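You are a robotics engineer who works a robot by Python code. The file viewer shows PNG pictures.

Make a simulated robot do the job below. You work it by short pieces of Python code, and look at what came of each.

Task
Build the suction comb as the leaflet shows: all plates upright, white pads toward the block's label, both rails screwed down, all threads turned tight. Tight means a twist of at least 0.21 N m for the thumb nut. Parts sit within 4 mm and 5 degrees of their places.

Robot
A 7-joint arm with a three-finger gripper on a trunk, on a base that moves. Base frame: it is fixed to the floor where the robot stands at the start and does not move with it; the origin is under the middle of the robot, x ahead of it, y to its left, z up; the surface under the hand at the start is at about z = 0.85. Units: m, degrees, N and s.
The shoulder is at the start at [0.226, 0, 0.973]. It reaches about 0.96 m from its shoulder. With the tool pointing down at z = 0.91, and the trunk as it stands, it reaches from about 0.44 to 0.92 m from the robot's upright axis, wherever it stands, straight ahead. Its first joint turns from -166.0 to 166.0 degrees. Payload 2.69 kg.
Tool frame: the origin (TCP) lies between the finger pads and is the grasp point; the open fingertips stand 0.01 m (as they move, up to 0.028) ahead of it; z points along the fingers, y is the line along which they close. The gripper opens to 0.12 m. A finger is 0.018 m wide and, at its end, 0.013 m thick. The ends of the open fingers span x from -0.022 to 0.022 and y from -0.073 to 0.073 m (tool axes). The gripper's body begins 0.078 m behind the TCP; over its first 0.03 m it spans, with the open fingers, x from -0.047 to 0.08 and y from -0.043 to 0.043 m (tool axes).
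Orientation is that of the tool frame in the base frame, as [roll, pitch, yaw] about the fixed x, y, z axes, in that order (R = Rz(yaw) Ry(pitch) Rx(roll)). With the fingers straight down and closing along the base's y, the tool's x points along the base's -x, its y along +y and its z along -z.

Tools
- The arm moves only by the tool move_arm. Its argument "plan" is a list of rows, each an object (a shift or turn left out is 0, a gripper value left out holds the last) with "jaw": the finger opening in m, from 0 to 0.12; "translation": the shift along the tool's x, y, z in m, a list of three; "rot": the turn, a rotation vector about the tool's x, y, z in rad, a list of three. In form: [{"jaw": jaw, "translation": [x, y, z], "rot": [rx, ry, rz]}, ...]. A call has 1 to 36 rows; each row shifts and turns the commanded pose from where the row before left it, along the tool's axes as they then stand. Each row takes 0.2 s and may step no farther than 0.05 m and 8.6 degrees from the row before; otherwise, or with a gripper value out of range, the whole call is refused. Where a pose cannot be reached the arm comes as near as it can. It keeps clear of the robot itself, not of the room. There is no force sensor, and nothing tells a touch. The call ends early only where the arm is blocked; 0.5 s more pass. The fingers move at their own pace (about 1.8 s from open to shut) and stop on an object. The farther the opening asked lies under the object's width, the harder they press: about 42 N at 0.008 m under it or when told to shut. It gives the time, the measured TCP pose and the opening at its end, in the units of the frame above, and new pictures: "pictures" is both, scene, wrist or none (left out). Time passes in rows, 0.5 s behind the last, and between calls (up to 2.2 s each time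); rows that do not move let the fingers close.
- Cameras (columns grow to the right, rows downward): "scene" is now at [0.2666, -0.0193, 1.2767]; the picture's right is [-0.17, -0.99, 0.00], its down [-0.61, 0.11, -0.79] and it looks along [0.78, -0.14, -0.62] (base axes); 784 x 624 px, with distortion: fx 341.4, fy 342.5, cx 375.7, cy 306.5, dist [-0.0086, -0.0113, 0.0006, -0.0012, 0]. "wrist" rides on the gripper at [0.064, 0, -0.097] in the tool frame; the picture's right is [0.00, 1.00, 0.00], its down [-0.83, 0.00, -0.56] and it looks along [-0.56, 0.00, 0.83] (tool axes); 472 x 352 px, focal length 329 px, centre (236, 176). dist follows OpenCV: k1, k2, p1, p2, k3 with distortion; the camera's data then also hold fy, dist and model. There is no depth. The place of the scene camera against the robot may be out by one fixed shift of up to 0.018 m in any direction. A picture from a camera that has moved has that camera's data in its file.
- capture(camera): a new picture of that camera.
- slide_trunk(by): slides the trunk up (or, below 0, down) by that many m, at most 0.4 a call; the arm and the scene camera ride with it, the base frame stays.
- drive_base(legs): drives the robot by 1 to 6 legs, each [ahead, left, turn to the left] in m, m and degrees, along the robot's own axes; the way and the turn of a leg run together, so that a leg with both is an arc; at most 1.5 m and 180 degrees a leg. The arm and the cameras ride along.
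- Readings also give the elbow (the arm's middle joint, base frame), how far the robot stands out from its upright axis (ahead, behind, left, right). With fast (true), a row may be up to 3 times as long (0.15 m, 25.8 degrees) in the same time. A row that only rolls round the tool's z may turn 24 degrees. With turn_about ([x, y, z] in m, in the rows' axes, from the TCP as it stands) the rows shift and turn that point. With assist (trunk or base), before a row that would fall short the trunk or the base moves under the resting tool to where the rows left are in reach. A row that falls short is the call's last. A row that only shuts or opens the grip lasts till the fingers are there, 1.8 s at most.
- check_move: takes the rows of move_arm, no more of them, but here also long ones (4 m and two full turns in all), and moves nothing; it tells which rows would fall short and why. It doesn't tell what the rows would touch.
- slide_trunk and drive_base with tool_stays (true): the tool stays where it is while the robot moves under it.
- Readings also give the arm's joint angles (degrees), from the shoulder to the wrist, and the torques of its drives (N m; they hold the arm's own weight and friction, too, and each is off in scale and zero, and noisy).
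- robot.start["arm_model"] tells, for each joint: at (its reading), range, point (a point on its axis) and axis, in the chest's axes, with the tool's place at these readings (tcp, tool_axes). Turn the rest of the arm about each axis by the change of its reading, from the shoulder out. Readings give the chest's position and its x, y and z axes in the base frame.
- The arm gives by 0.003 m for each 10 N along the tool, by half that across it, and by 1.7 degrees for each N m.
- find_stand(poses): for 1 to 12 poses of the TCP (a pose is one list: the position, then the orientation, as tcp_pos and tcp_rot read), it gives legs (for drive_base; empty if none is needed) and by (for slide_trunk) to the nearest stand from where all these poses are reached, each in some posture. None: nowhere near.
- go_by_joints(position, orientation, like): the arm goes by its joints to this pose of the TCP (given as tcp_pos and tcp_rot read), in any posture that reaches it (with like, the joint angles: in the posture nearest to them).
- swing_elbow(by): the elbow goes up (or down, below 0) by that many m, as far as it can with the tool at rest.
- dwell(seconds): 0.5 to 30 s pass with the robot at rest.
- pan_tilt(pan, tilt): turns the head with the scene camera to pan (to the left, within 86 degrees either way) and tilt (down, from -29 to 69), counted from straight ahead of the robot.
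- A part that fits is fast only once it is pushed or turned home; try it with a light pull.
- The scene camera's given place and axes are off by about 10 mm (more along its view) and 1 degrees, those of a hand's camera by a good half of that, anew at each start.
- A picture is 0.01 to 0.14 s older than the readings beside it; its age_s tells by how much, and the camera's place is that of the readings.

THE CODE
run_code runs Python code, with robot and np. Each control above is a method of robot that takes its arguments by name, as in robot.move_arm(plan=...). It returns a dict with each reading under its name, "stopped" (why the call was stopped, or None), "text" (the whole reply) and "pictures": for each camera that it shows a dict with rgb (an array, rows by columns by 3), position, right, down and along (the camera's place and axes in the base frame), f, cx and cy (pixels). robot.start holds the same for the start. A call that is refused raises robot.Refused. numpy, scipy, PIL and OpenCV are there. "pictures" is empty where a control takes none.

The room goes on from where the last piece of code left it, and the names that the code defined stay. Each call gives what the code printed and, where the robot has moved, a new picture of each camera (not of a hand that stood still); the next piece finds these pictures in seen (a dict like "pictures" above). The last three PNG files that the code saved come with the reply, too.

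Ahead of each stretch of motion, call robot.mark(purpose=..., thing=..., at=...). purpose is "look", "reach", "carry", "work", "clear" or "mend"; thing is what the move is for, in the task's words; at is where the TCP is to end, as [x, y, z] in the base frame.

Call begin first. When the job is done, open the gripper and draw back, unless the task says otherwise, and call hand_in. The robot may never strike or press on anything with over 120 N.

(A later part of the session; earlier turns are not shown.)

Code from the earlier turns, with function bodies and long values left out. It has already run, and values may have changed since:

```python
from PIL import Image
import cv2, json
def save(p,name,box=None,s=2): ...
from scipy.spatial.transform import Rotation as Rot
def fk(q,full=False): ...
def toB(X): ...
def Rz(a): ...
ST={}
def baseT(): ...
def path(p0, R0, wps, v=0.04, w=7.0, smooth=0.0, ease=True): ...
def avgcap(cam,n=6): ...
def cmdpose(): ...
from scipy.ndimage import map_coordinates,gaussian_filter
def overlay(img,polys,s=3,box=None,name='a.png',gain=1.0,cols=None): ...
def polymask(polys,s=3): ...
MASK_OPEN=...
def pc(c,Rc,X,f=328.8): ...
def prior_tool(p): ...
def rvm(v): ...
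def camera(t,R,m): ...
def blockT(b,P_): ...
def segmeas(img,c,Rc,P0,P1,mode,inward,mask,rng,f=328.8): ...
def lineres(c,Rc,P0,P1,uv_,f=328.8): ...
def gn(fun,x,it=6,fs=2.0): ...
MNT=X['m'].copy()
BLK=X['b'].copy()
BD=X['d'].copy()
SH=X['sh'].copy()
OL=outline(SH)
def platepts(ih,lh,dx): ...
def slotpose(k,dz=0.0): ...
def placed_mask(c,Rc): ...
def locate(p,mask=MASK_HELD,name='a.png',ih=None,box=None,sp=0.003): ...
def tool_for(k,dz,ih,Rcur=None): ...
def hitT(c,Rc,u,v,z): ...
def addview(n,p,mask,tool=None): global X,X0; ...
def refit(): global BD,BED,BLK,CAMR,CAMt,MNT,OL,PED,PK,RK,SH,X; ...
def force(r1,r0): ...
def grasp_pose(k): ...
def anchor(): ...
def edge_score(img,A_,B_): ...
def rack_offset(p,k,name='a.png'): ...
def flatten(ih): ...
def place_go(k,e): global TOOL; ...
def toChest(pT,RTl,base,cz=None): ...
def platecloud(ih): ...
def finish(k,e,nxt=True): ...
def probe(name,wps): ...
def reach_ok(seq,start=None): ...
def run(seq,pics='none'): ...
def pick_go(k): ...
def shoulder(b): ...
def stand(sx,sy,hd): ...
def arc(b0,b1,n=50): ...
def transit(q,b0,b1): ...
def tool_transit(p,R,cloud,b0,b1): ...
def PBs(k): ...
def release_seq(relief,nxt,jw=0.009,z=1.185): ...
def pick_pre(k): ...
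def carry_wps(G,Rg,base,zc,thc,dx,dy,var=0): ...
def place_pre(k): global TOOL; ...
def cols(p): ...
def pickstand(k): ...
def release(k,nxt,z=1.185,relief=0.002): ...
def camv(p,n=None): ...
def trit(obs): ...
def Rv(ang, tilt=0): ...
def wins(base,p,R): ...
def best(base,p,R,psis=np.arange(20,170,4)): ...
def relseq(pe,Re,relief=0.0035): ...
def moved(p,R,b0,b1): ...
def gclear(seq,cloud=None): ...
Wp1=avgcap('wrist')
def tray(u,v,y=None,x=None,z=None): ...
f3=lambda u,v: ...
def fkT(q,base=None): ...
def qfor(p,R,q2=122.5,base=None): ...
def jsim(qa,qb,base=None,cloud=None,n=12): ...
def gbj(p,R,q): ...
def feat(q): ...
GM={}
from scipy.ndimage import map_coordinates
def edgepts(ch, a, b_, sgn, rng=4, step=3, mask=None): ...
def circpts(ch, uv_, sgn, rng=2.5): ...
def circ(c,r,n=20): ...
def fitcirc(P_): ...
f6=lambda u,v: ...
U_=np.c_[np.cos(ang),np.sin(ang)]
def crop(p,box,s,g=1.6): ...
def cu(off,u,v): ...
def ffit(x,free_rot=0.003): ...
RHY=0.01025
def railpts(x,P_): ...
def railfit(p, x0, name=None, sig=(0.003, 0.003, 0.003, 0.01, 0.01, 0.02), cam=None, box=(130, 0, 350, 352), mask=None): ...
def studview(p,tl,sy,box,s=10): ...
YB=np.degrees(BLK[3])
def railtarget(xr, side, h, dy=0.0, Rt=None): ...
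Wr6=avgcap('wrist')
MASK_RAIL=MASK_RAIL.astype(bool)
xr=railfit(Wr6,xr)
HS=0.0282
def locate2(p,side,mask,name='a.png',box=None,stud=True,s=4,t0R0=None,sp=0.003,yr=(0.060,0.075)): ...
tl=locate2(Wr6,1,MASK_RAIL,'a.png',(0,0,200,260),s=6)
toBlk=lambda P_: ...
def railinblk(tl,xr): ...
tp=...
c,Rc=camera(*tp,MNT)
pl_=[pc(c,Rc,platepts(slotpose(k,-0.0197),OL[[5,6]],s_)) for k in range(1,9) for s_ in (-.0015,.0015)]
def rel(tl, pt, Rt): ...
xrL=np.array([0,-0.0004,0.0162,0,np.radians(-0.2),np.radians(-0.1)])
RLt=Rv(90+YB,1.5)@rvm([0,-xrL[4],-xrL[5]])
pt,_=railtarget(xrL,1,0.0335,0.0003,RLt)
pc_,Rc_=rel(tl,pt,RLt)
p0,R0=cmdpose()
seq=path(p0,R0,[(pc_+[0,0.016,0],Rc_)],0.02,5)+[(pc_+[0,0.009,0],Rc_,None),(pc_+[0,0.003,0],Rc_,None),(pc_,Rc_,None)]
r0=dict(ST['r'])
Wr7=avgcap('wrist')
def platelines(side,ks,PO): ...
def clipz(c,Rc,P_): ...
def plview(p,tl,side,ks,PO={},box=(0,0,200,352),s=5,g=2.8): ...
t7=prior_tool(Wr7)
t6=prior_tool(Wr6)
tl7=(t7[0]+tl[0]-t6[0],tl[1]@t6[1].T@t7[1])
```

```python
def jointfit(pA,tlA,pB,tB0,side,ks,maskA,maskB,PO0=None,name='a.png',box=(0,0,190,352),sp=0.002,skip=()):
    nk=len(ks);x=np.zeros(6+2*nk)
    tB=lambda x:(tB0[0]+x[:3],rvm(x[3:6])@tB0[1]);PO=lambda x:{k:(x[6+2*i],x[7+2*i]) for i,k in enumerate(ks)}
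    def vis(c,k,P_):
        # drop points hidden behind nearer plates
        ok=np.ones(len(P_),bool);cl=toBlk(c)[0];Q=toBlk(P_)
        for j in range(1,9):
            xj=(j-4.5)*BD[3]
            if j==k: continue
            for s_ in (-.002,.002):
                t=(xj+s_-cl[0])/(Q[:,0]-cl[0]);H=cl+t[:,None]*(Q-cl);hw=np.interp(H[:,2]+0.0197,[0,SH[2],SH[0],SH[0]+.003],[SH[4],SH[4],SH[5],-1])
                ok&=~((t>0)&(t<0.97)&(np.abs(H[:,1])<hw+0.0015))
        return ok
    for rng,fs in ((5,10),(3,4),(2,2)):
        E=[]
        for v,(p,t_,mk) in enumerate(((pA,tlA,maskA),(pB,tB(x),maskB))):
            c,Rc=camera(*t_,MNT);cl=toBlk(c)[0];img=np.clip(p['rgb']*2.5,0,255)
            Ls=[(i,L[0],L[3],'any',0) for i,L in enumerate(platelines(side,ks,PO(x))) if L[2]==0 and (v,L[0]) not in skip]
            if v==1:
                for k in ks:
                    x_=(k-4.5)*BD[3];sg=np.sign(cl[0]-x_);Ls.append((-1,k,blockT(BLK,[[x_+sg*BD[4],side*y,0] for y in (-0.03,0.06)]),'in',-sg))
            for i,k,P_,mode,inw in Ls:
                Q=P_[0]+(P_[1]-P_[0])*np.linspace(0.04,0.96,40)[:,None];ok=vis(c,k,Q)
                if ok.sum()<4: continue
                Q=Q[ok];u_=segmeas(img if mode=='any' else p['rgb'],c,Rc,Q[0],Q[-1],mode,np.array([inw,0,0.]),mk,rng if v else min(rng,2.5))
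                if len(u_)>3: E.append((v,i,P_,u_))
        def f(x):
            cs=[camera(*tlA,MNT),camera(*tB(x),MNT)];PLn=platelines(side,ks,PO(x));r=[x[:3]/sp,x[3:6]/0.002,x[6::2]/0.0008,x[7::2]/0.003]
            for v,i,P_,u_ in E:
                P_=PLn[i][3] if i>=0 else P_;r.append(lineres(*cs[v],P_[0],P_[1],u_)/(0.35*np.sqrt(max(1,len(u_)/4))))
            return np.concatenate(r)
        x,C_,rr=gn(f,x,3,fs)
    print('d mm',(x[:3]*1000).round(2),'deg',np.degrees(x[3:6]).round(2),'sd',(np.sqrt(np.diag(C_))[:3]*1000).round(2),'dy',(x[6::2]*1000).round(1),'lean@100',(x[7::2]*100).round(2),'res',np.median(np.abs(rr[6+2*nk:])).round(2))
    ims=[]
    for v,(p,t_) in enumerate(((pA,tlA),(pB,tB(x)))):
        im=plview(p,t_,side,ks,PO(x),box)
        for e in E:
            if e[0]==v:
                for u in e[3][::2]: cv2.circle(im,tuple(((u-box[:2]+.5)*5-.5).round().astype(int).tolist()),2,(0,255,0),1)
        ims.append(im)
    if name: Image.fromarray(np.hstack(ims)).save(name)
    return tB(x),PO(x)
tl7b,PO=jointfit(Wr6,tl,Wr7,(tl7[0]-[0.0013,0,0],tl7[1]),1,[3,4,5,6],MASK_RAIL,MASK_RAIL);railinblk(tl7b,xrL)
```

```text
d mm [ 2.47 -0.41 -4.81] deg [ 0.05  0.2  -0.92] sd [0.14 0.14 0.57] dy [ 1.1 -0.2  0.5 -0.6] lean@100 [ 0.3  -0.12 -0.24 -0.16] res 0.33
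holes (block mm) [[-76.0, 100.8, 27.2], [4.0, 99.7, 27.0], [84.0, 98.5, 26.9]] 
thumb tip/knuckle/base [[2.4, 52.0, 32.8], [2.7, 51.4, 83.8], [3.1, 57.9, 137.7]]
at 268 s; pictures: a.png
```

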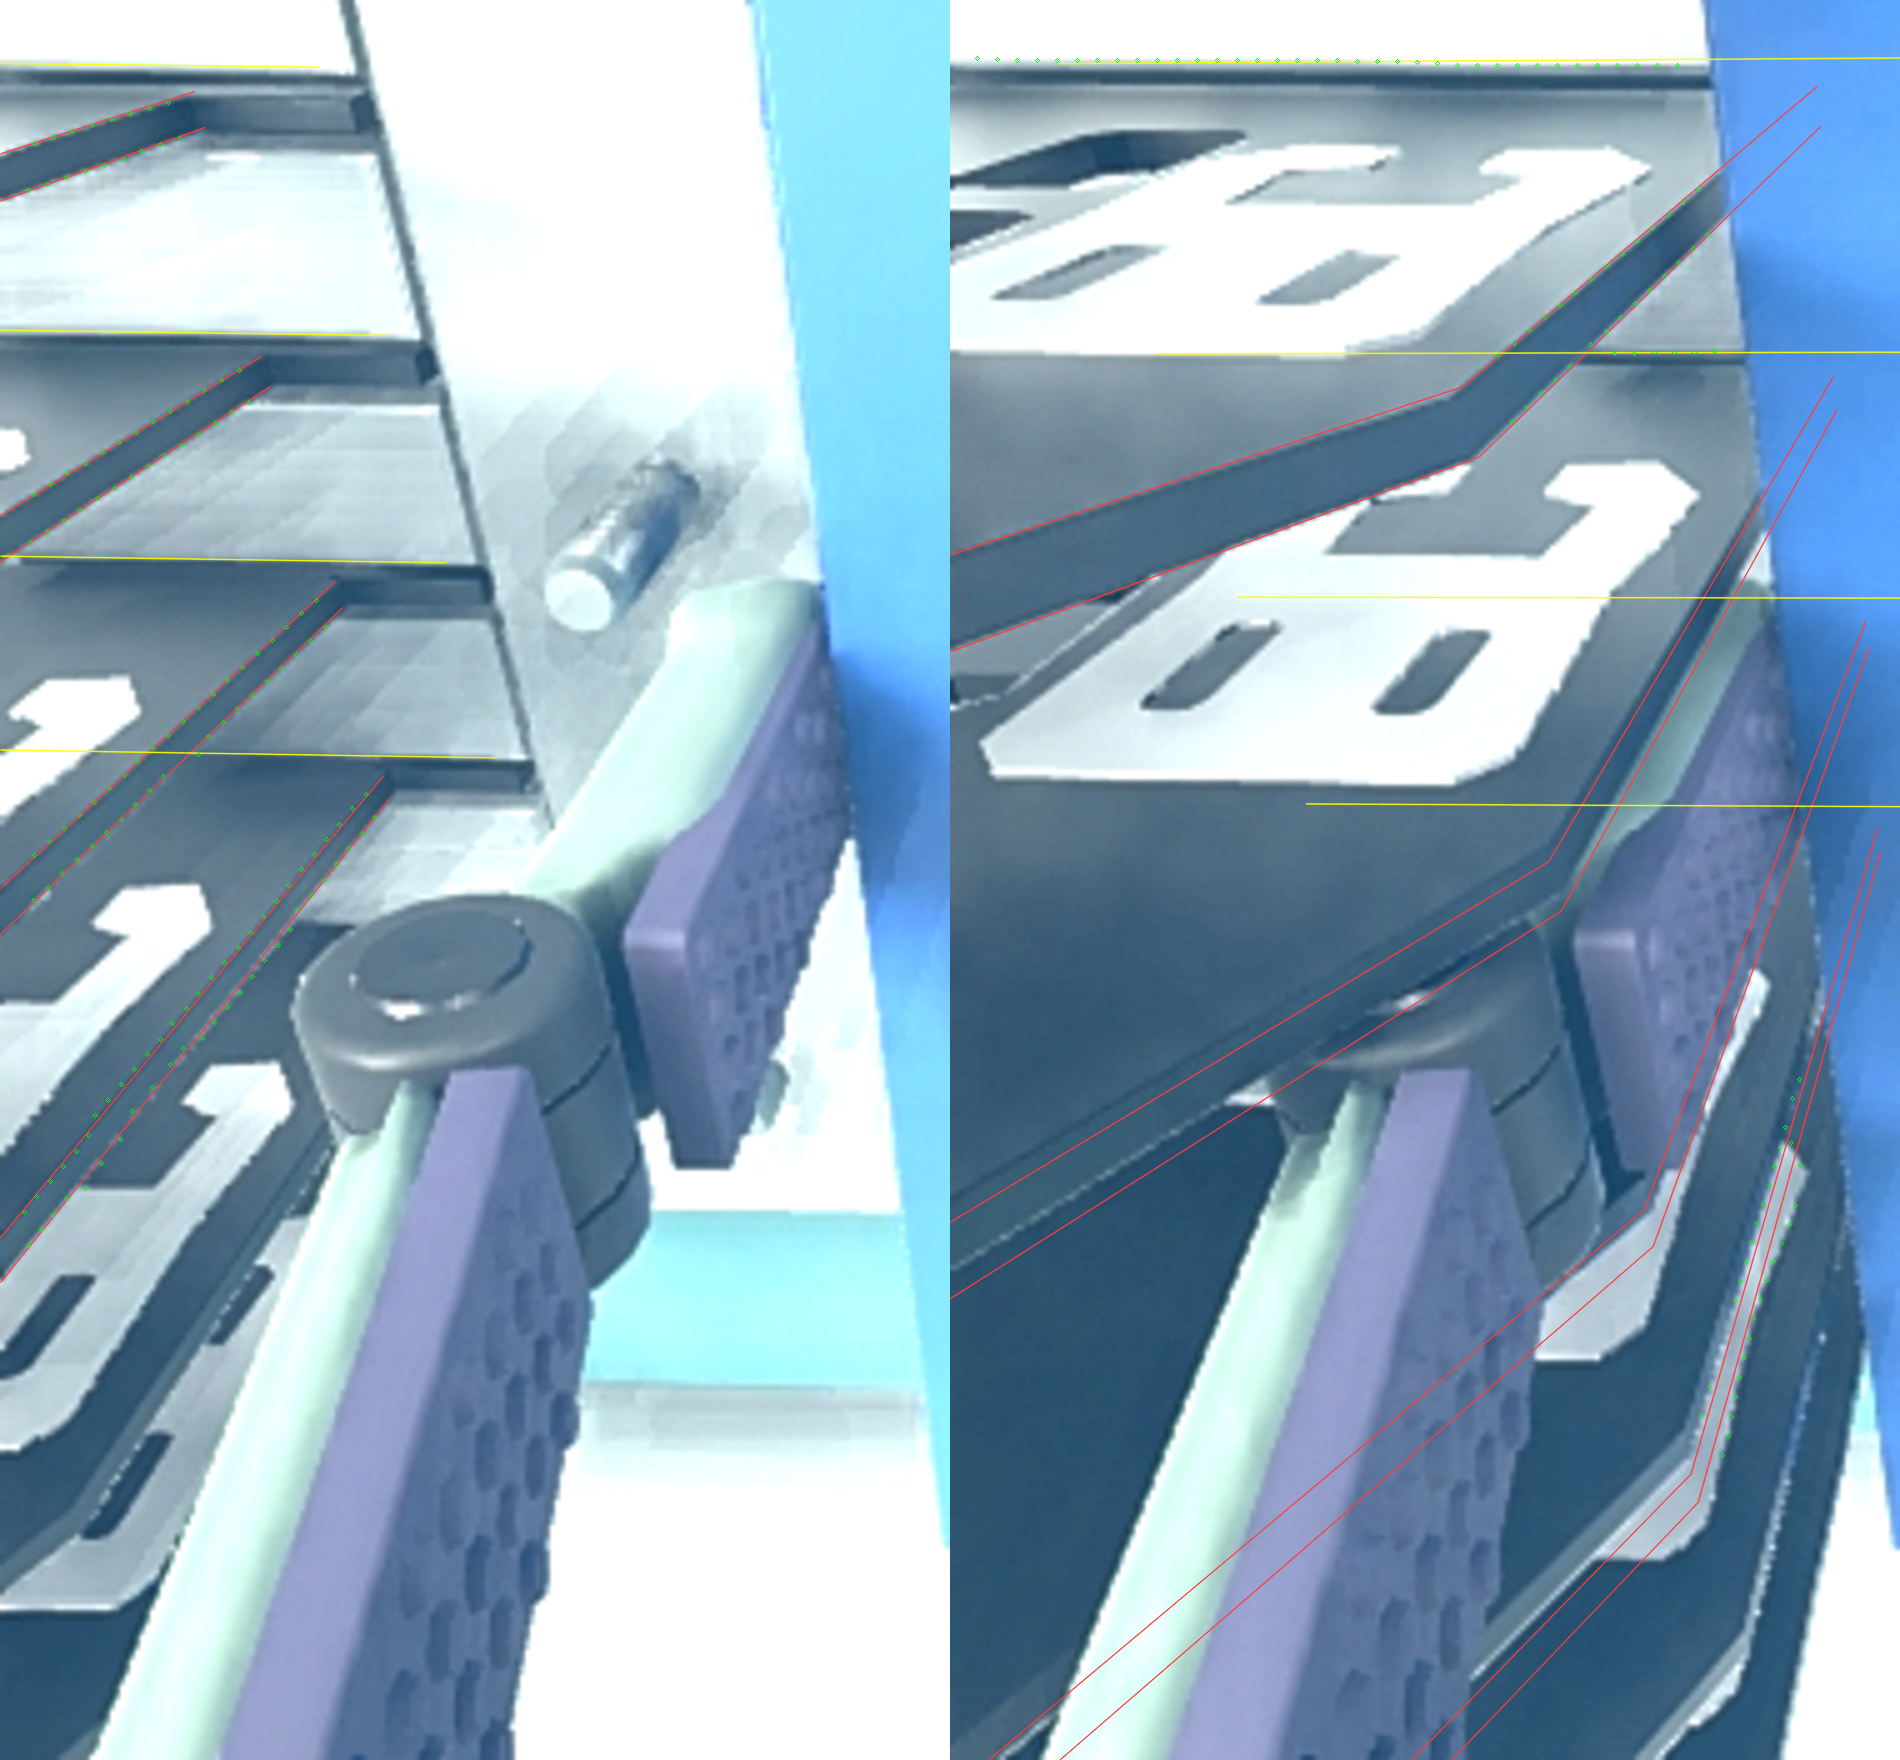

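```python
def subc(p,uv3,w=2):
    g=p['rgb'].astype(np.float32).mean(2);g=cv2.resize(g,None,fx=3,fy=3,interpolation=cv2.INTER_CUBIC);c=np.array([[uv3]],np.float32)
    return np.array(f3(*uv3))
z5=lambda u,v:np.array([((u%950)+.5)/5-.5,(v+.5)/5-.5])
OBS=[(0,5,'A',(141,713)),(0,5,'B',(129,678)),(0,5,'C',(47,679)),(0,5,'E',(9,713)),(0,6,'A',(213,923)),(0,6,'B',(200,886)),(0,6,'C',(122,885)),(0,6,'E',(94,924)),(0,7,'A',(292,1102)),(0,7,'B',(279,1064)),(0,7,'C',(208,1064)),(0,7,'E',(185,1103)),
     (1,3,'A',(1652,168)),(1,3,'B',(1619,150)),(1,3,'C',(1520,149)),(1,3,'E',(1466,166)),(1,4,'A',(1699,494)),(1,4,'B',(1668,463)),(1,4,'C',(1578,462)),(1,4,'E',(1542,493)),(1,5,'A',(1769,988)),(1,5,'B',(1760,970)),(1,6,'A',(1806,1173))]
M=Image.new('RGB',(1800,1200))
for i,(v,k,nm,uv_) in enumerate([o for o in OBS if o[2]=='A']):
    p=(Wr6,Wr7)[v];u0=z5(*uv_);bx=(int(u0[0])-40,int(u0[1])-15,int(u0[0])+10,int(u0[1])+18)
    M.paste(Image.fromarray(overlay(p['rgb'],[[z5(*o[3])] for o in OBS if o[0]==v and o[1]==k],12,bx,None,1.8)),((i%3)*600,(i//3)*400))
M.save('a.png')
nms=['A','B','C','E'];ks=[3,4,5,6,7]
def sl(p,t_,k,yr):
    c,Rc=camera(*t_,MNT);x_=(k-4.5)*BD[3];P_=blockT(BLK,[[x_-BD[4],y,0] for y in yr]);return P_,segmeas(p['rgb'],c,Rc,P_[0],P_[1],'in',np.array([1,0,0.]),MASK_RAIL,4)
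t70=(tl7[0]-[0.0013,0,0],tl7[1]);SL=[sl(Wr7,t70,3,(0.02,0.05)),sl(Wr7,t70,4,(0.04,0.052))];print([len(s_[1]) for s_ in SL])
DY={3:.0011,4:-.0002,5:.0005,6:-.0006,7:0}
def f(x):
    cs=[camera(*tl,MNT),camera(t70[0]+x[:3],rvm(x[3:6])@t70[1],MNT)];r=[x[:3]/0.0015,x[3:6]/0.0015,(x[14:19]-[DY[k] for k in ks])/0.0005,x[19:24]/0.0003,x[24:29]/0.0004]
    for v,k,nm,uv_ in OBS:
        i=nms.index(nm);j=ks.index(k);P_=blockT(BLK,[[(k-4.5)*BD[3]-0.0021+x[19+j],x[6+2*i]+x[14+j],x[7+2*i]+x[24+j]]]);r.append((pc(*cs[v],P_)[0]-z5(*uv_))/0.5)
    for P_,u_ in SL: r.append(lineres(*cs[1],P_[0],P_[1],u_)/(0.3*np.sqrt(len(u_)/2)))
    return np.concatenate(r)
x,C_,rr=gn(f,np.r_[np.zeros(6),[.057,.028,.055,.025,.046,.025,.044,.028],[DY[k] for k in ks],np.zeros(10)],10,3)
print((x*1000).round(1),np.sqrt(np.diag(C_))[:3]*1000,np.abs(rr).max(),rr.std());tl7b=(t70[0]+x[:3],rvm(x[3:6])@t70[1]);railinblk(tl7b,xrL)
```

```text
[34, 12]
[ 0.8 -1.  -2.1 -0.3 -0.7 -0.4 57.8 31.9 53.6 25.6 46.1 25.8 45.9 32.2 -1.6 -1.6  0.9 -0.   0.6  0.7  0.   0.1 -0.2 -0.1  0.3  0.2 -0.  -0.1 -0.4] [0.1883 0.323  0.6667] 96.734448233394 14.085787539184082
holes (block mm) [[-77.7, 98.9, 29.5], [2.3, 99.0, 29.7], [82.3, 99.1, 29.9]] 
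thumb tip/knuckle/base [[1.4, 51.3, 35.5], [1.5, 50.8, 86.6], [1.6, 57.4, 140.4]]
at 268 s; pictures: a.png
```

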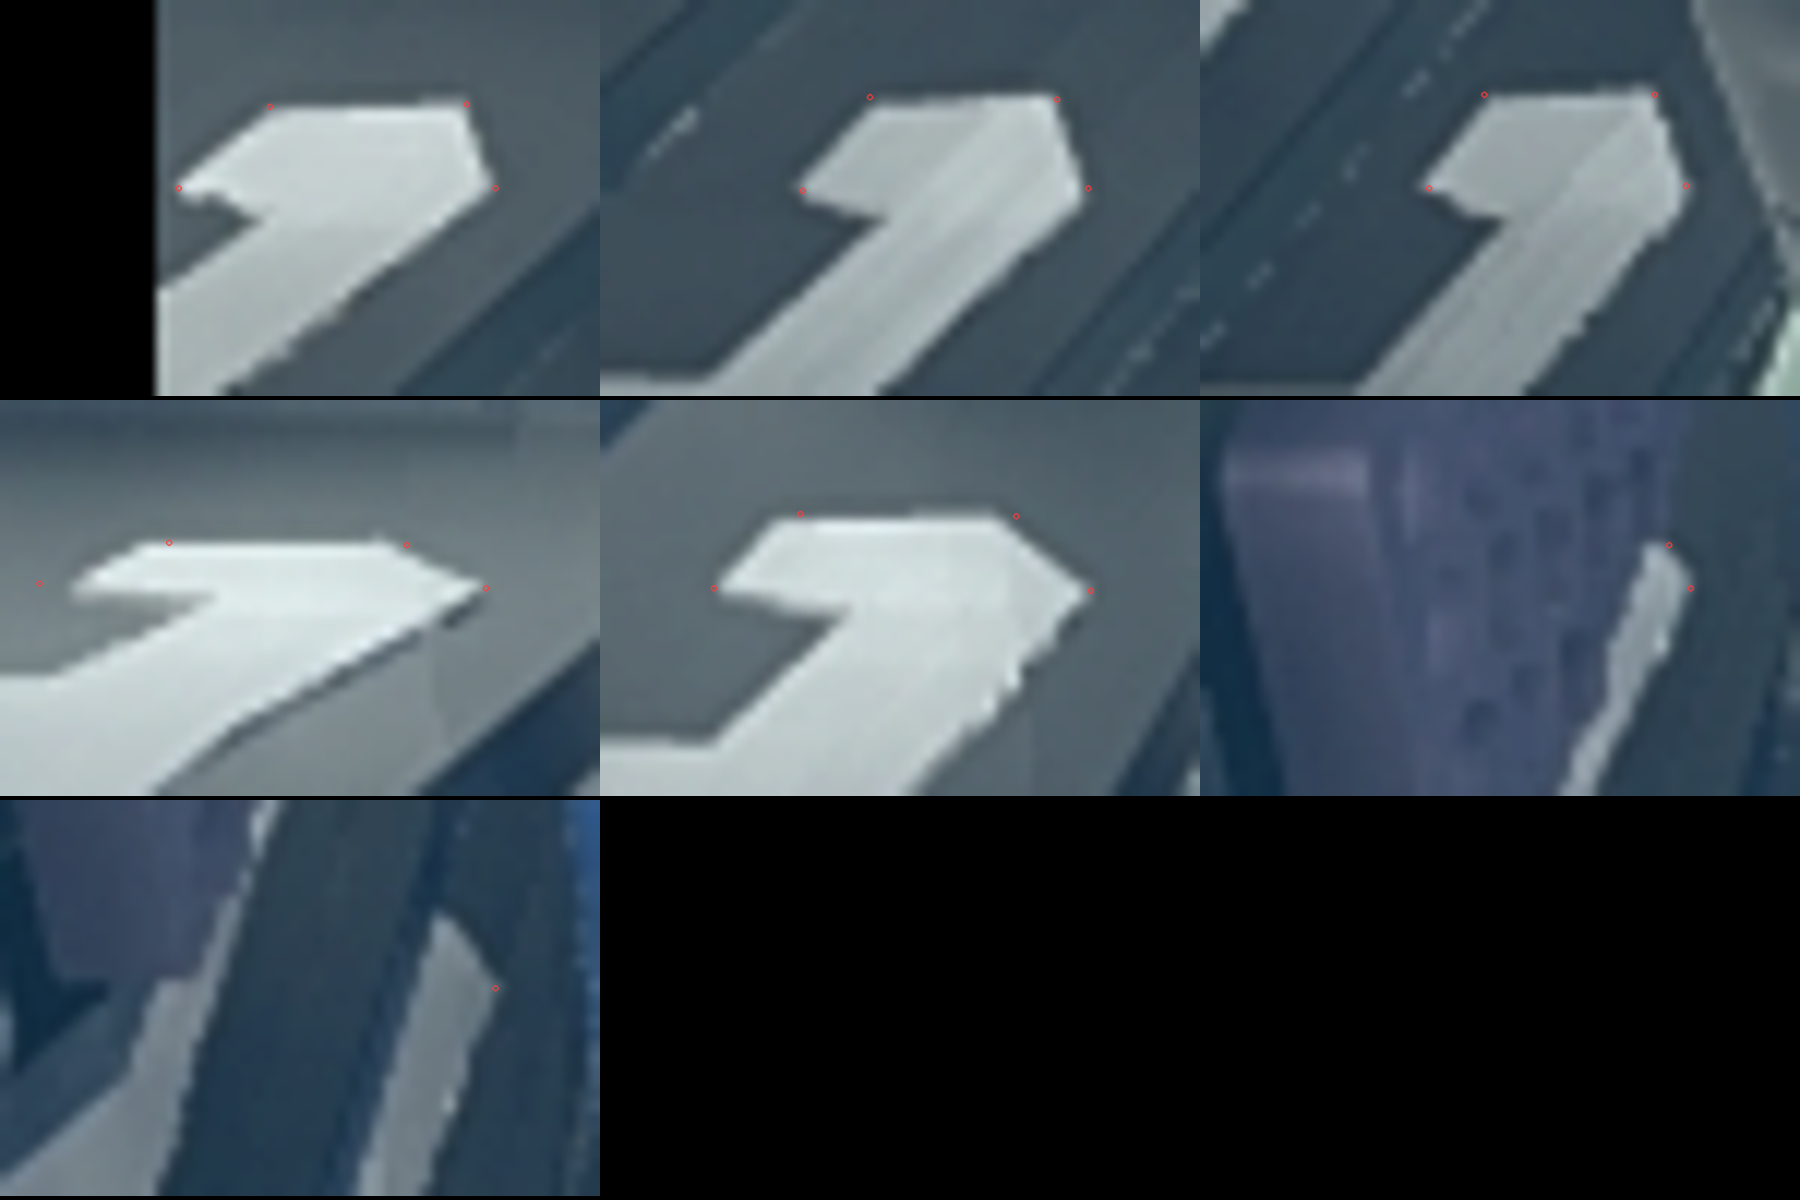

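```python
cor={(1,3,'C'):(-27,2),(1,3,'B'):(-16,-2),(1,3,'E'):(32,6),(1,3,'A'):(0,2),(1,4,'C'):(-28,7),(1,4,'B'):(-19,1),(1,4,'E'):(3,3),(1,4,'A'):(2,3),(0,6,'C'):(2,7),(0,6,'A'):(-3,10),(0,6,'B'):(0,-3),(0,6,'E'):(-6,-3),(0,7,'E'):(-5,-4),(0,7,'A'):(2,9)}
O2=[]
for v,k,nm,uv_ in OBS:
    uv_=np.array(uv_)+np.array(cor.get((v,k,nm),(0,0)))*5/12
    if v==1 and k>=5: k+=1
    O2.append((v,k,nm,uv_))
OBS=O2
x,C_,rr=gn(f,np.r_[np.zeros(6),[.057,.028,.055,.025,.046,.025,.044,.028],[DY[k] for k in ks],np.zeros(10)],10,3)
print((x*1000).round(1),np.sqrt(np.diag(C_))[:3]*1000,np.abs(rr).max(),rr.std());tl7b=(t70[0]+x[:3],rvm(x[3:6])@t70[1]);railinblk(tl7b,xrL);PADC=x[6:14].reshape(4,2);PADO=x[14:29].copy()
Image.fromarray(plview(Wr7,tl7b,1,[3,4,5,6],{k:(DY[k],0) for k in ks},box=(0,0,190,300),s=6)).save('a.png')
```

```text
[ 0.7  1.  -1.9  0.  -0.8 -0.3 58.3 32.2 53.6 25.4 46.1 25.9 46.3 32.2 -0.1 -0.3  0.7 -0.4  0.4  0.7  0.2  0.  -0.1 -0.1  0.3  0.1 -0.   0.  -0.4] [0.1515 0.2629 0.3869] 10.125996570284713 1.3954532476509773
holes (block mm) [[-77.8, 100.9, 29.8], [2.2, 101.0, 30.0], [82.2, 101.1, 30.1]] 
thumb tip/knuckle/base [[1.4, 53.3, 35.7], [1.4, 52.8, 86.8], [1.5, 59.4, 140.6]]
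at 268 s; pictures: a.png
```

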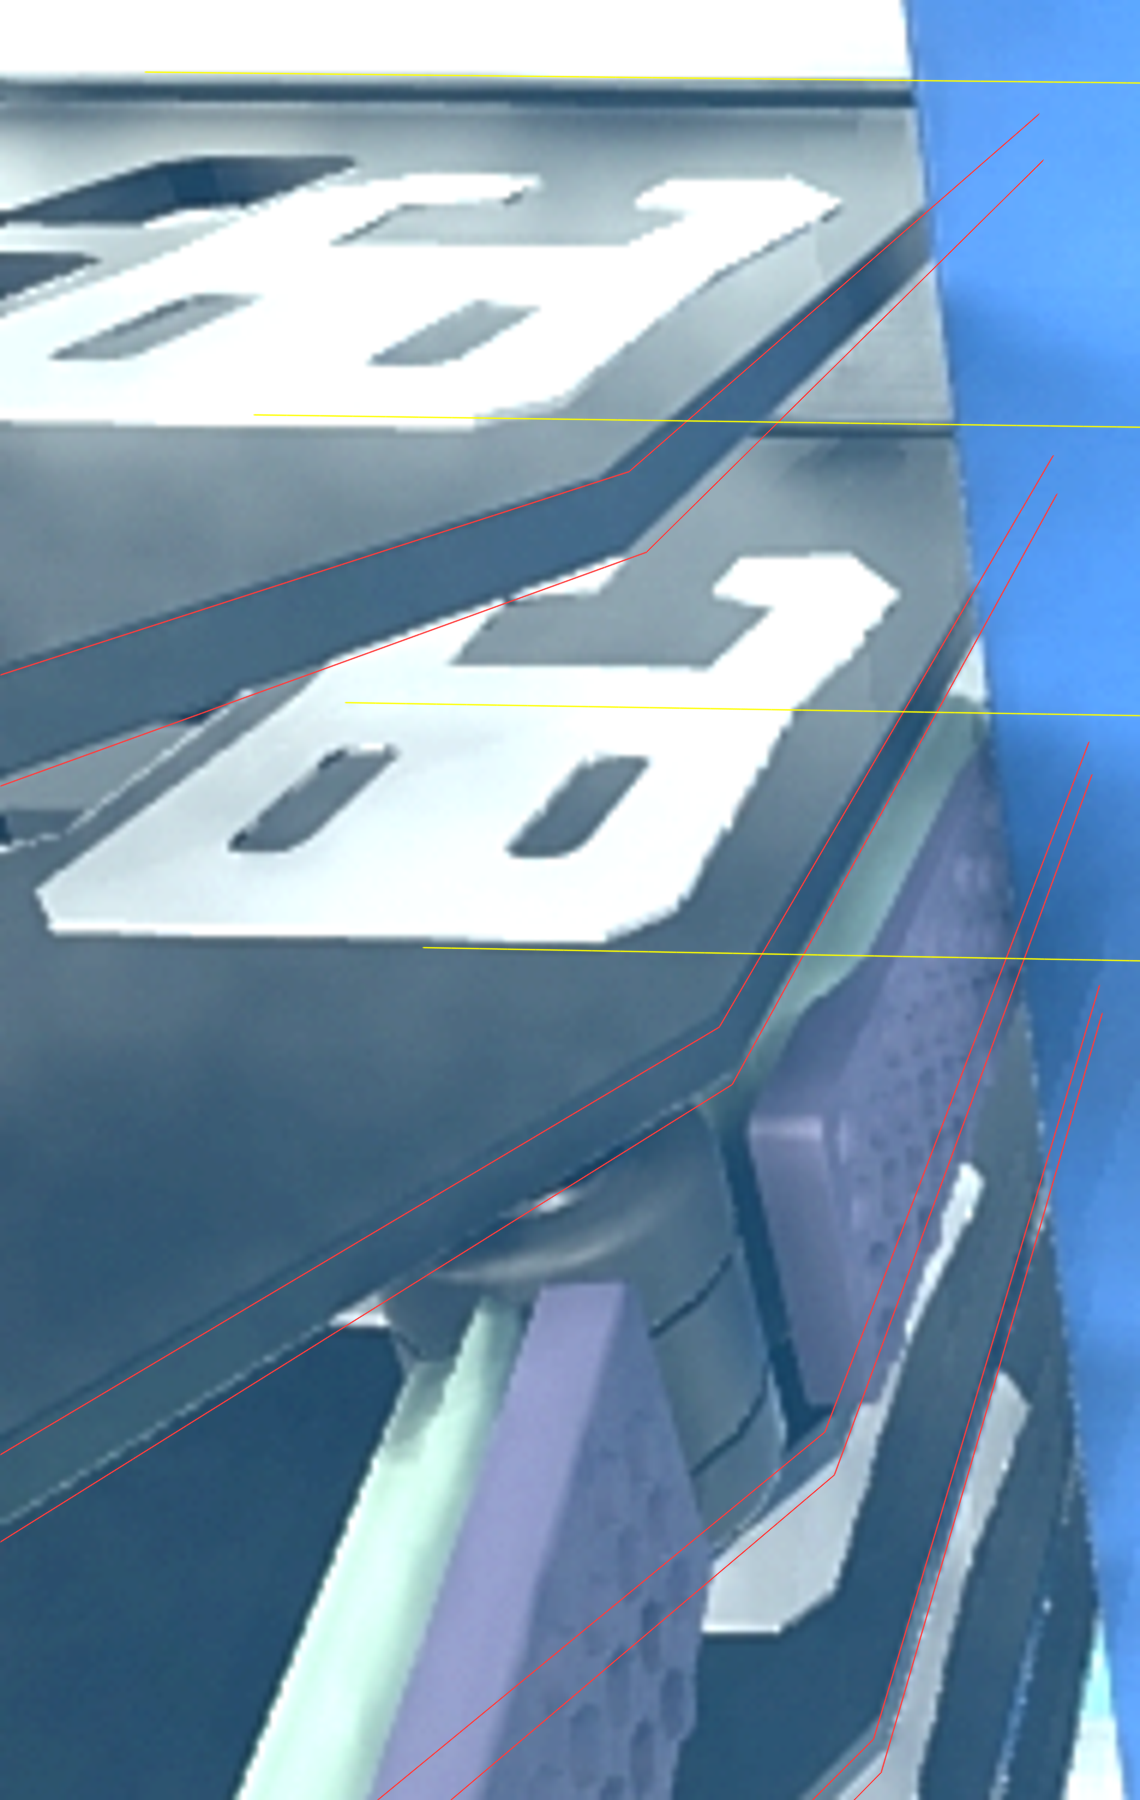

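```python
def planehit(c,Rc,uv_,k,s_):
    d=np.c_[(uv_-[235.5,175.5])/328.8,np.ones(len(uv_))]@Rc.T;n=Rz(BLK[3])[:,0];P0=blockT(BLK,[[(k-4.5)*BD[3]+s_,0,0]])[0];return c+d*(((P0-c)@n)/(d@n))[:,None]
def photo(pA,tlA,regs,pB,tB0,sr=0.0015,verbose=True):
    # direct alignment of planar patches: regs=[(poly,k,offset)] on plate faces, or k=0 for the block top
    gA=gaussian_filter(pA['rgb'].astype(float).mean(2),0.7);cA=camera(*tlA,MNT);G_=[]
    for poly,k,s_ in regs:
        m=np.zeros((352,472),np.uint8);cv2.fillPoly(m,[np.array(poly,np.int32)],1);gy,gx=np.gradient(gA);m=(m>0)&(cv2.dilate((np.hypot(gx,gy)>2.0).astype(np.uint8),np.ones((3,3),np.uint8))>0)
        vv,uu=np.nonzero(m);uv_=np.c_[uu,vv].astype(float)
        G_.append((planehit(*cA,uv_,k,s_) if k else np.array([hitT(*cA,*u,BLK[2]+s_) for u in uv_]),gA[vv,uu]))
    x=np.zeros(6);tB=lambda x:(tB0[0]+x[:3],rvm(x[3:])@tB0[1])
    for sg in (2.5,1.5,0.7):
        gB=gaussian_filter(pB['rgb'].astype(float).mean(2),sg)
        def f(x):
            c,Rc=camera(*tB(x),MNT);r=[x[:3]/0.003,x[3:]/sr]
            for P_,I in G_:
                u=pc(c,Rc,P_);J=map_coordinates(gB,[u[:,1],u[:,0]],order=1,mode='nearest');ok=(u[:,0]>1)&(u[:,1]>1)&(u[:,0]<470)&(u[:,1]<350)
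                r.append(ok*((J-J.mean())/(J.std()+1e-6)-(I-I.mean())/I.std())/(0.15*np.sqrt(len(I)/30)))
            return np.concatenate(r)
        x,C_,rr=gn(f,x,6,1.0)
    if verbose: print('photo d mm',(x[:3]*1000).round(2),'deg',np.degrees(x[3:]).round(2),'sd',(np.sqrt(np.diag(C_))[:3]*1000).round(2),'chi',(rr[6:]**2).sum().round(1),len(regs))
    return tB(x)
REG7=[([(2,40),(60,26),(143,27),(100,72),(2,73)],3,-.0021),([(3,150),(60,115),(105,90),(152,90),(118,160),(3,160)],4,-.0021),([(20,8),(148,8),(148,17),(20,17)],0,0)]
def guess(pB,pA,tlA):
    a,b_=prior_tool(pA),prior_tool(pB);return b_[0]+tlA[0]-a[0],tlA[1]@a[1].T@b_[1]
p0,R0=cmdpose();robot.mark(purpose="carry", thing="rail", at=[float(x) for x in toB(railtarget(xrL,1,0)[0])])
r0=dict(ST['r']);run([(p0+[-0.0013,-0.0005,-0.0015],R0,None),(p0+[-0.0013,-0.0005,-0.003],R0,None)]);Wr8=avgcap('wrist');print(force(ST['r'],r0))
tl8=photo(Wr7,tl7b,REG7,Wr8,guess(Wr8,Wr7,tl7b));railinblk(tl8,xrL);xr=railfit(Wr8,xrL)
```

```text
t 268.7 stop None | p [0.4724 0.8289 0.9409] z [-0.004 -0.031 -1.   ] y [ 0.006  0.999 -0.031] w 0.0504 
 q [-14.0, 105.1, 86.4, 83.2, 74.0, 94.1, 135.1] tq [-0.33, 20.46, -11.27, -2.2, -0.04, 0.0, -0.03] elb [0.195 1.065 1.135] base [-0.2965  0.7821 25.1301] chest z 1.0388
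 err mm [ 1.3 -0.   3.5] deg [ 0.   -0.09  0.2 ] rows 2 []
[ 0.1393 -0.0358  0.9531]
photo d mm [ 0.27 -0.65  0.26] deg [0.05 0.11 0.01] sd [0.05 0.05 0.1 ] chi 179.0 3
holes (block mm) [[-78.9, 99.6, 27.0], [1.1, 99.7, 27.2], [81.1, 99.8, 27.3]] 
thumb tip/knuckle/base [[0.3, 52.0, 32.9], [0.4, 51.5, 84.0], [0.5, 58.0, 137.8]]
rail in tool mm [-0.   -0.4  16.34] deg [-0.63 -0.2  -0.1 ] res 0.15 sd [0.13 0.04 0.16 0.26 0.08 0.05] [64, 78, 26] [20, 20]
at 269 s; pictures: scene, wrist
```

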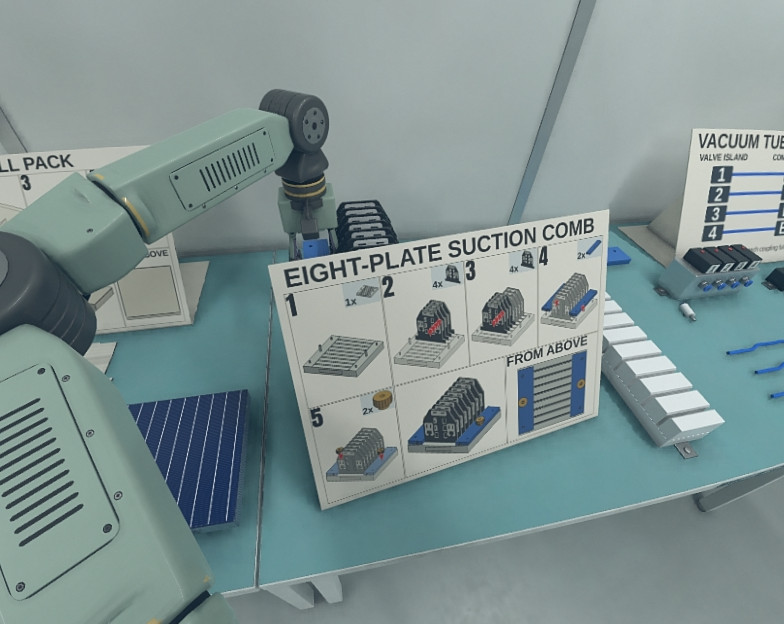

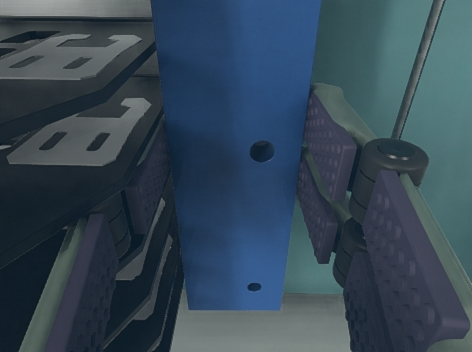

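```python
def stepdown(d,n,pA,tlA,regs,xr_,dR=None):
    p0,R0=cmdpose();d=np.array(d);r0=dict(ST['r']);R1=R0 if dR is None else dR@R0
    run([(p0+np.r_[d[:2],d[2]*(i+1)/n],R1,None) for i in range(n)]);p=avgcap('wrist');print('dF',force(ST['r'],r0).round(1))
    t_=photo(pA,tlA,regs,p,guess(p,pA,tlA));railinblk(t_,xr_);railfit(p,xr_);return p,t_
Wr9,tl9=stepdown([-0.0007,0.0002,-0.008],3,Wr7,tl7b,REG7,xrL)
```

```text
t 269.5 stop None | p [0.4717 0.8299 0.9345] z [-0.    -0.031 -1.   ] y [ 0.008  0.999 -0.031] w 0.0504 
 q [-14.3, 104.7, 86.8, 84.0, 74.5, 93.4, 134.7] tq [-0.01, 19.55, -10.74, -1.47, -0.5, 0.5, -0.02] elb [0.197 1.069 1.133] base [-0.2965  0.7821 25.1301] chest z 1.0388
 err mm [1.2 0.7 5.1] deg [-0.   -0.29  0.1 ] rows 3 []
dF [2.5 0.3 1.4]
photo d mm [ 1.39 -1.43  0.3 ] deg [0.11 0.22 0.05] sd [0.05 0.05 0.1 ] chi 280.4 3
holes (block mm) [[-79.4, 99.4, 19.7], [0.6, 99.5, 19.9], [80.6, 99.5, 20.2]] 
thumb tip/knuckle/base [[-0.2, 51.7, 25.6], [-0.2, 51.1, 76.6], [-0.2, 57.6, 130.5]]
rail in tool mm [-0.05 -0.39 16.38] deg [-0.6  -0.21 -0.1 ] res 0.16 sd [0.13 0.04 0.17 0.26 0.08 0.05] [64, 78, 26] [20, 20]
at 270 s; pictures: scene, wrist
```

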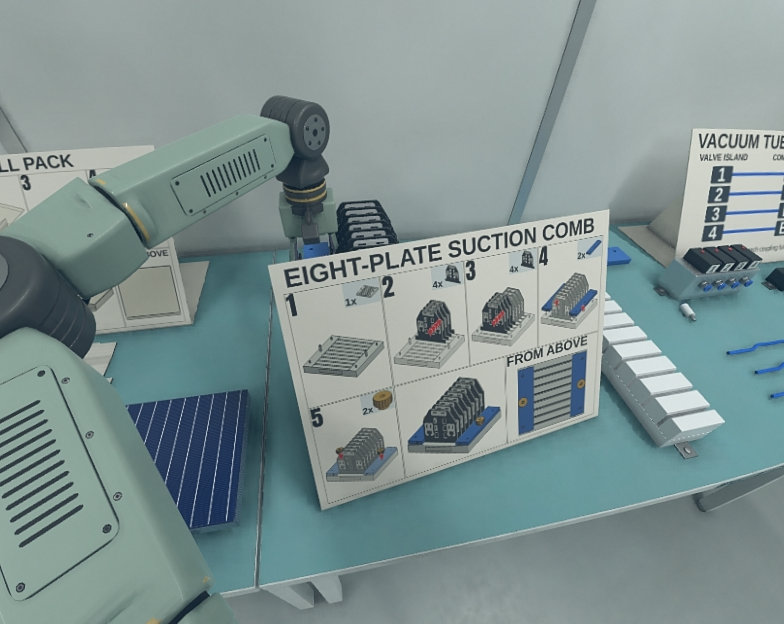

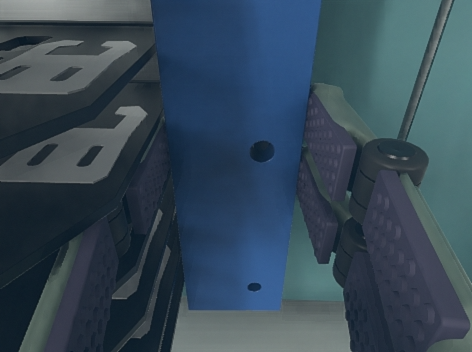

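```python
Wr10,tl10=stepdown([0,0.0002,-0.0145],4,Wr7,tl7b,REG7,xrL);save(Wr10,'a.png',(100,60,340,340),5)
```

```text
t 270.5 stop None | p [0.4729 0.8303 0.9213] z [-0.    -0.031 -1.   ] y [ 0.008  0.999 -0.031] w 0.0504 
 q [-14.5, 104.5, 88.3, 84.5, 74.4, 91.8, 135.0] tq [-0.69, 16.43, -7.28, -1.27, -0.31, 1.24, -0.01] elb [0.195 1.072 1.128] base [-0.2965  0.7821 25.1301] chest z 1.0367
 err mm [2.4 1.  6.4] deg [-0.   -0.29  0.1 ] rows 4 []
dF [ 0.6 -1.6  7.8]
photo d mm [ 0.46 -0.91  0.89] deg [0.06 0.25 0.04] sd [0.06 0.07 0.12] chi 441.8 3
holes (block mm) [[-79.3, 100.0, 7.4], [0.7, 100.0, 7.5], [80.7, 100.0, 7.6]] 
thumb tip/knuckle/base [[-0.2, 52.3, 13.3], [-0.1, 51.8, 64.3], [0.1, 58.3, 118.2]]
rail in tool mm [-0.81 -0.37 16.32] deg [-0.35  0.14 -0.11] res 0.17 sd [0.15 0.05 0.17 0.26 0.08 0.05] [64, 77, 26] [20, 20]
at 271 s; pictures: scene, wrist, a.png
```

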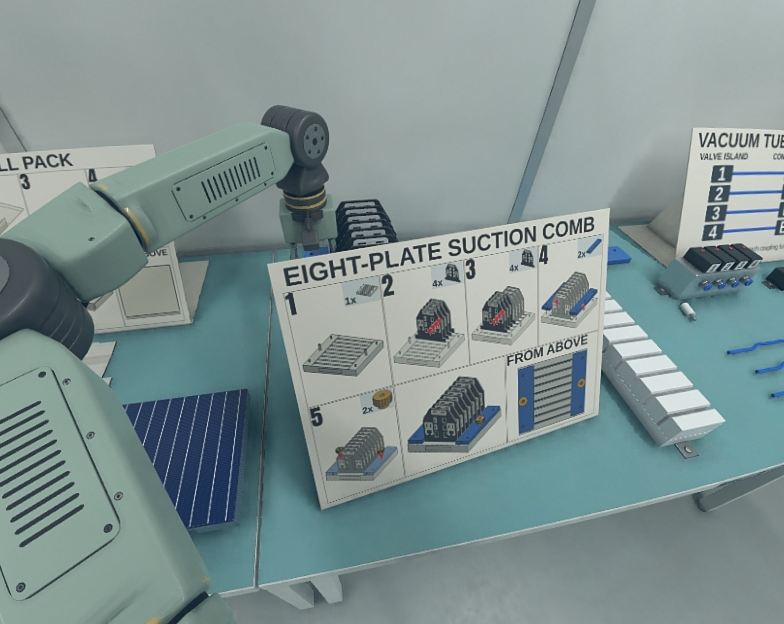

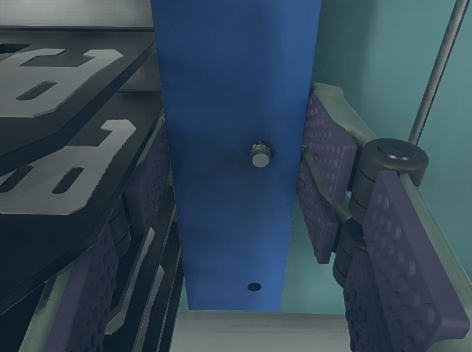

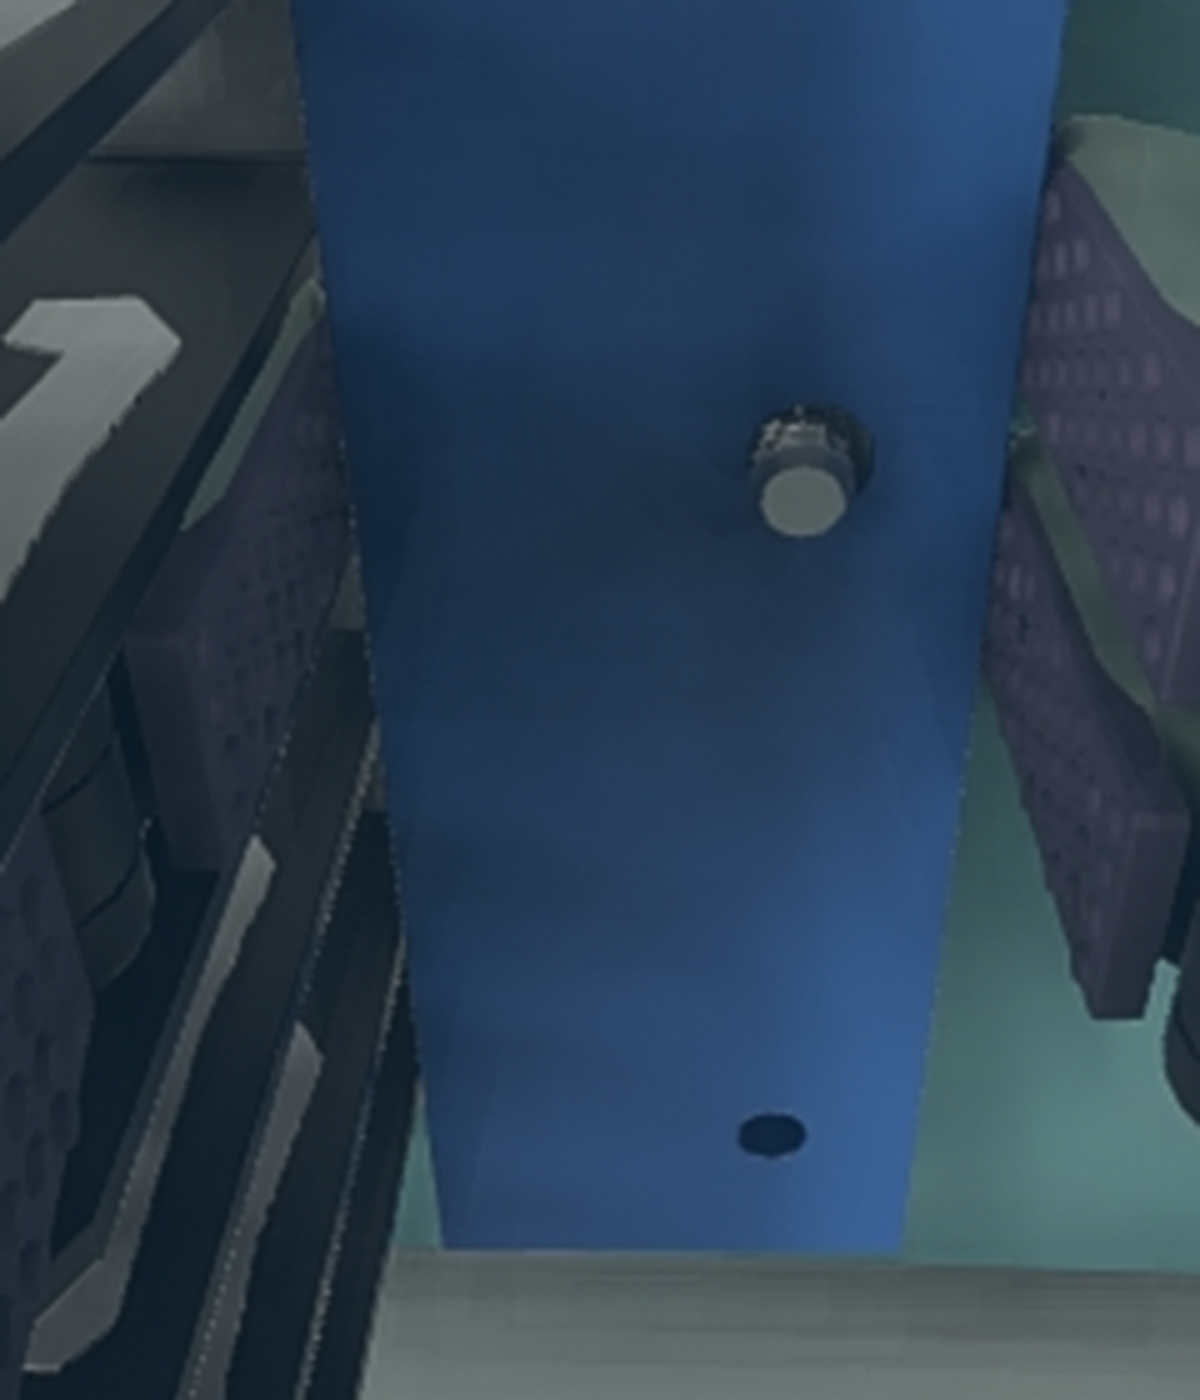

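```python
def wrench(r1,r0):
    q=np.array(r1['joint angles']);p,R,pts,axs=fk(q,True);J=np.vstack([np.cross(axs,p-pts).T,axs.T]);dt=np.array(r1['joint torques'])-np.array(r0['joint torques'])
    for j in GM: dt[j]-=(np.r_[feat(q)[j],1]-np.r_[feat(np.array(r0['joint angles']))[j],1])@GM[j]
    W=1/np.array([.4,.5,.35,.3,.12,.12,.04]);w=-np.linalg.lstsq(J.T*W[:,None],dt*W,rcond=None)[0];H=Rz(np.radians(baseT()[2]));return np.r_[H@w[:3],H@w[3:]].round(2)
for p_ in (Wr7,Wr8,Wr9,Wr10): print(wrench(p_['rd'],Wr6['rd']))
def studtop(p,uv0,r0=8.5):
    u_=circpts(p['rgb'].astype(float).mean(2),np.array(uv0)+U_*r0*[1,0.87][0],-1,3)
    out=[]
    for z in np.arange(-0.004,0.016,0.002):
        P_=np.array([tray(*u,z=z) for u in u_]);c0,r_=fitcirc(P_);out.append((round(z*1000,1),(c0*1000).round(2).tolist(),round(r_*2000,2)))
    return out
for o in studtop(Wr10,(260.3,159.6),8): print(o)
print(toBlk(np.array([[x,-0.043,-0.0805] for x in (-.04,0,.04)])@tl10[1].T+tl10[0]).round(4))
S15=avgcap('scene');save(S15,'a.png',(260,150,410,270),10)
```

```text
[ 2.55 -1.    0.24  0.24  0.64 -0.1 ]
[ 4.19 -1.61  1.62  0.46  1.18 -0.1 ]
[ 5.9  -1.23  2.65  0.36  0.91 -0.08]
[ 4.49 -2.36  9.59  0.03  0.19 -0.05]
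(np.float64(-4.0), [8.41, 7.58], np.float64(5.19))
(np.float64(-2.0), [7.2, 7.77], np.float64(5.31))
(np.float64(0.0), [5.99, 7.96], np.float64(5.42))
(np.float64(2.0), [4.78, 8.15], np.float64(5.54))
(np.float64(4.0), [3.57, 8.35], np.float64(5.65))
(np.float64(6.0), [2.36, 8.54], np.float64(5.77))
(np.float64(8.0), [1.15, 8.73], np.float64(5.89))
(np.float64(10.0), [-0.06, 8.92], np.float64(6.0))
(np.float64(12.0), [-1.27, 9.12], np.float64(6.12))
(np.float64(14.0), [-2.48, 9.31], np.float64(6.24))
[[ 0.0409  0.0503  0.1188]
 [ 0.0009  0.0504  0.1189]
 [-0.0391  0.0504  0.119 ]]
at 271 s; pictures: a.png
```

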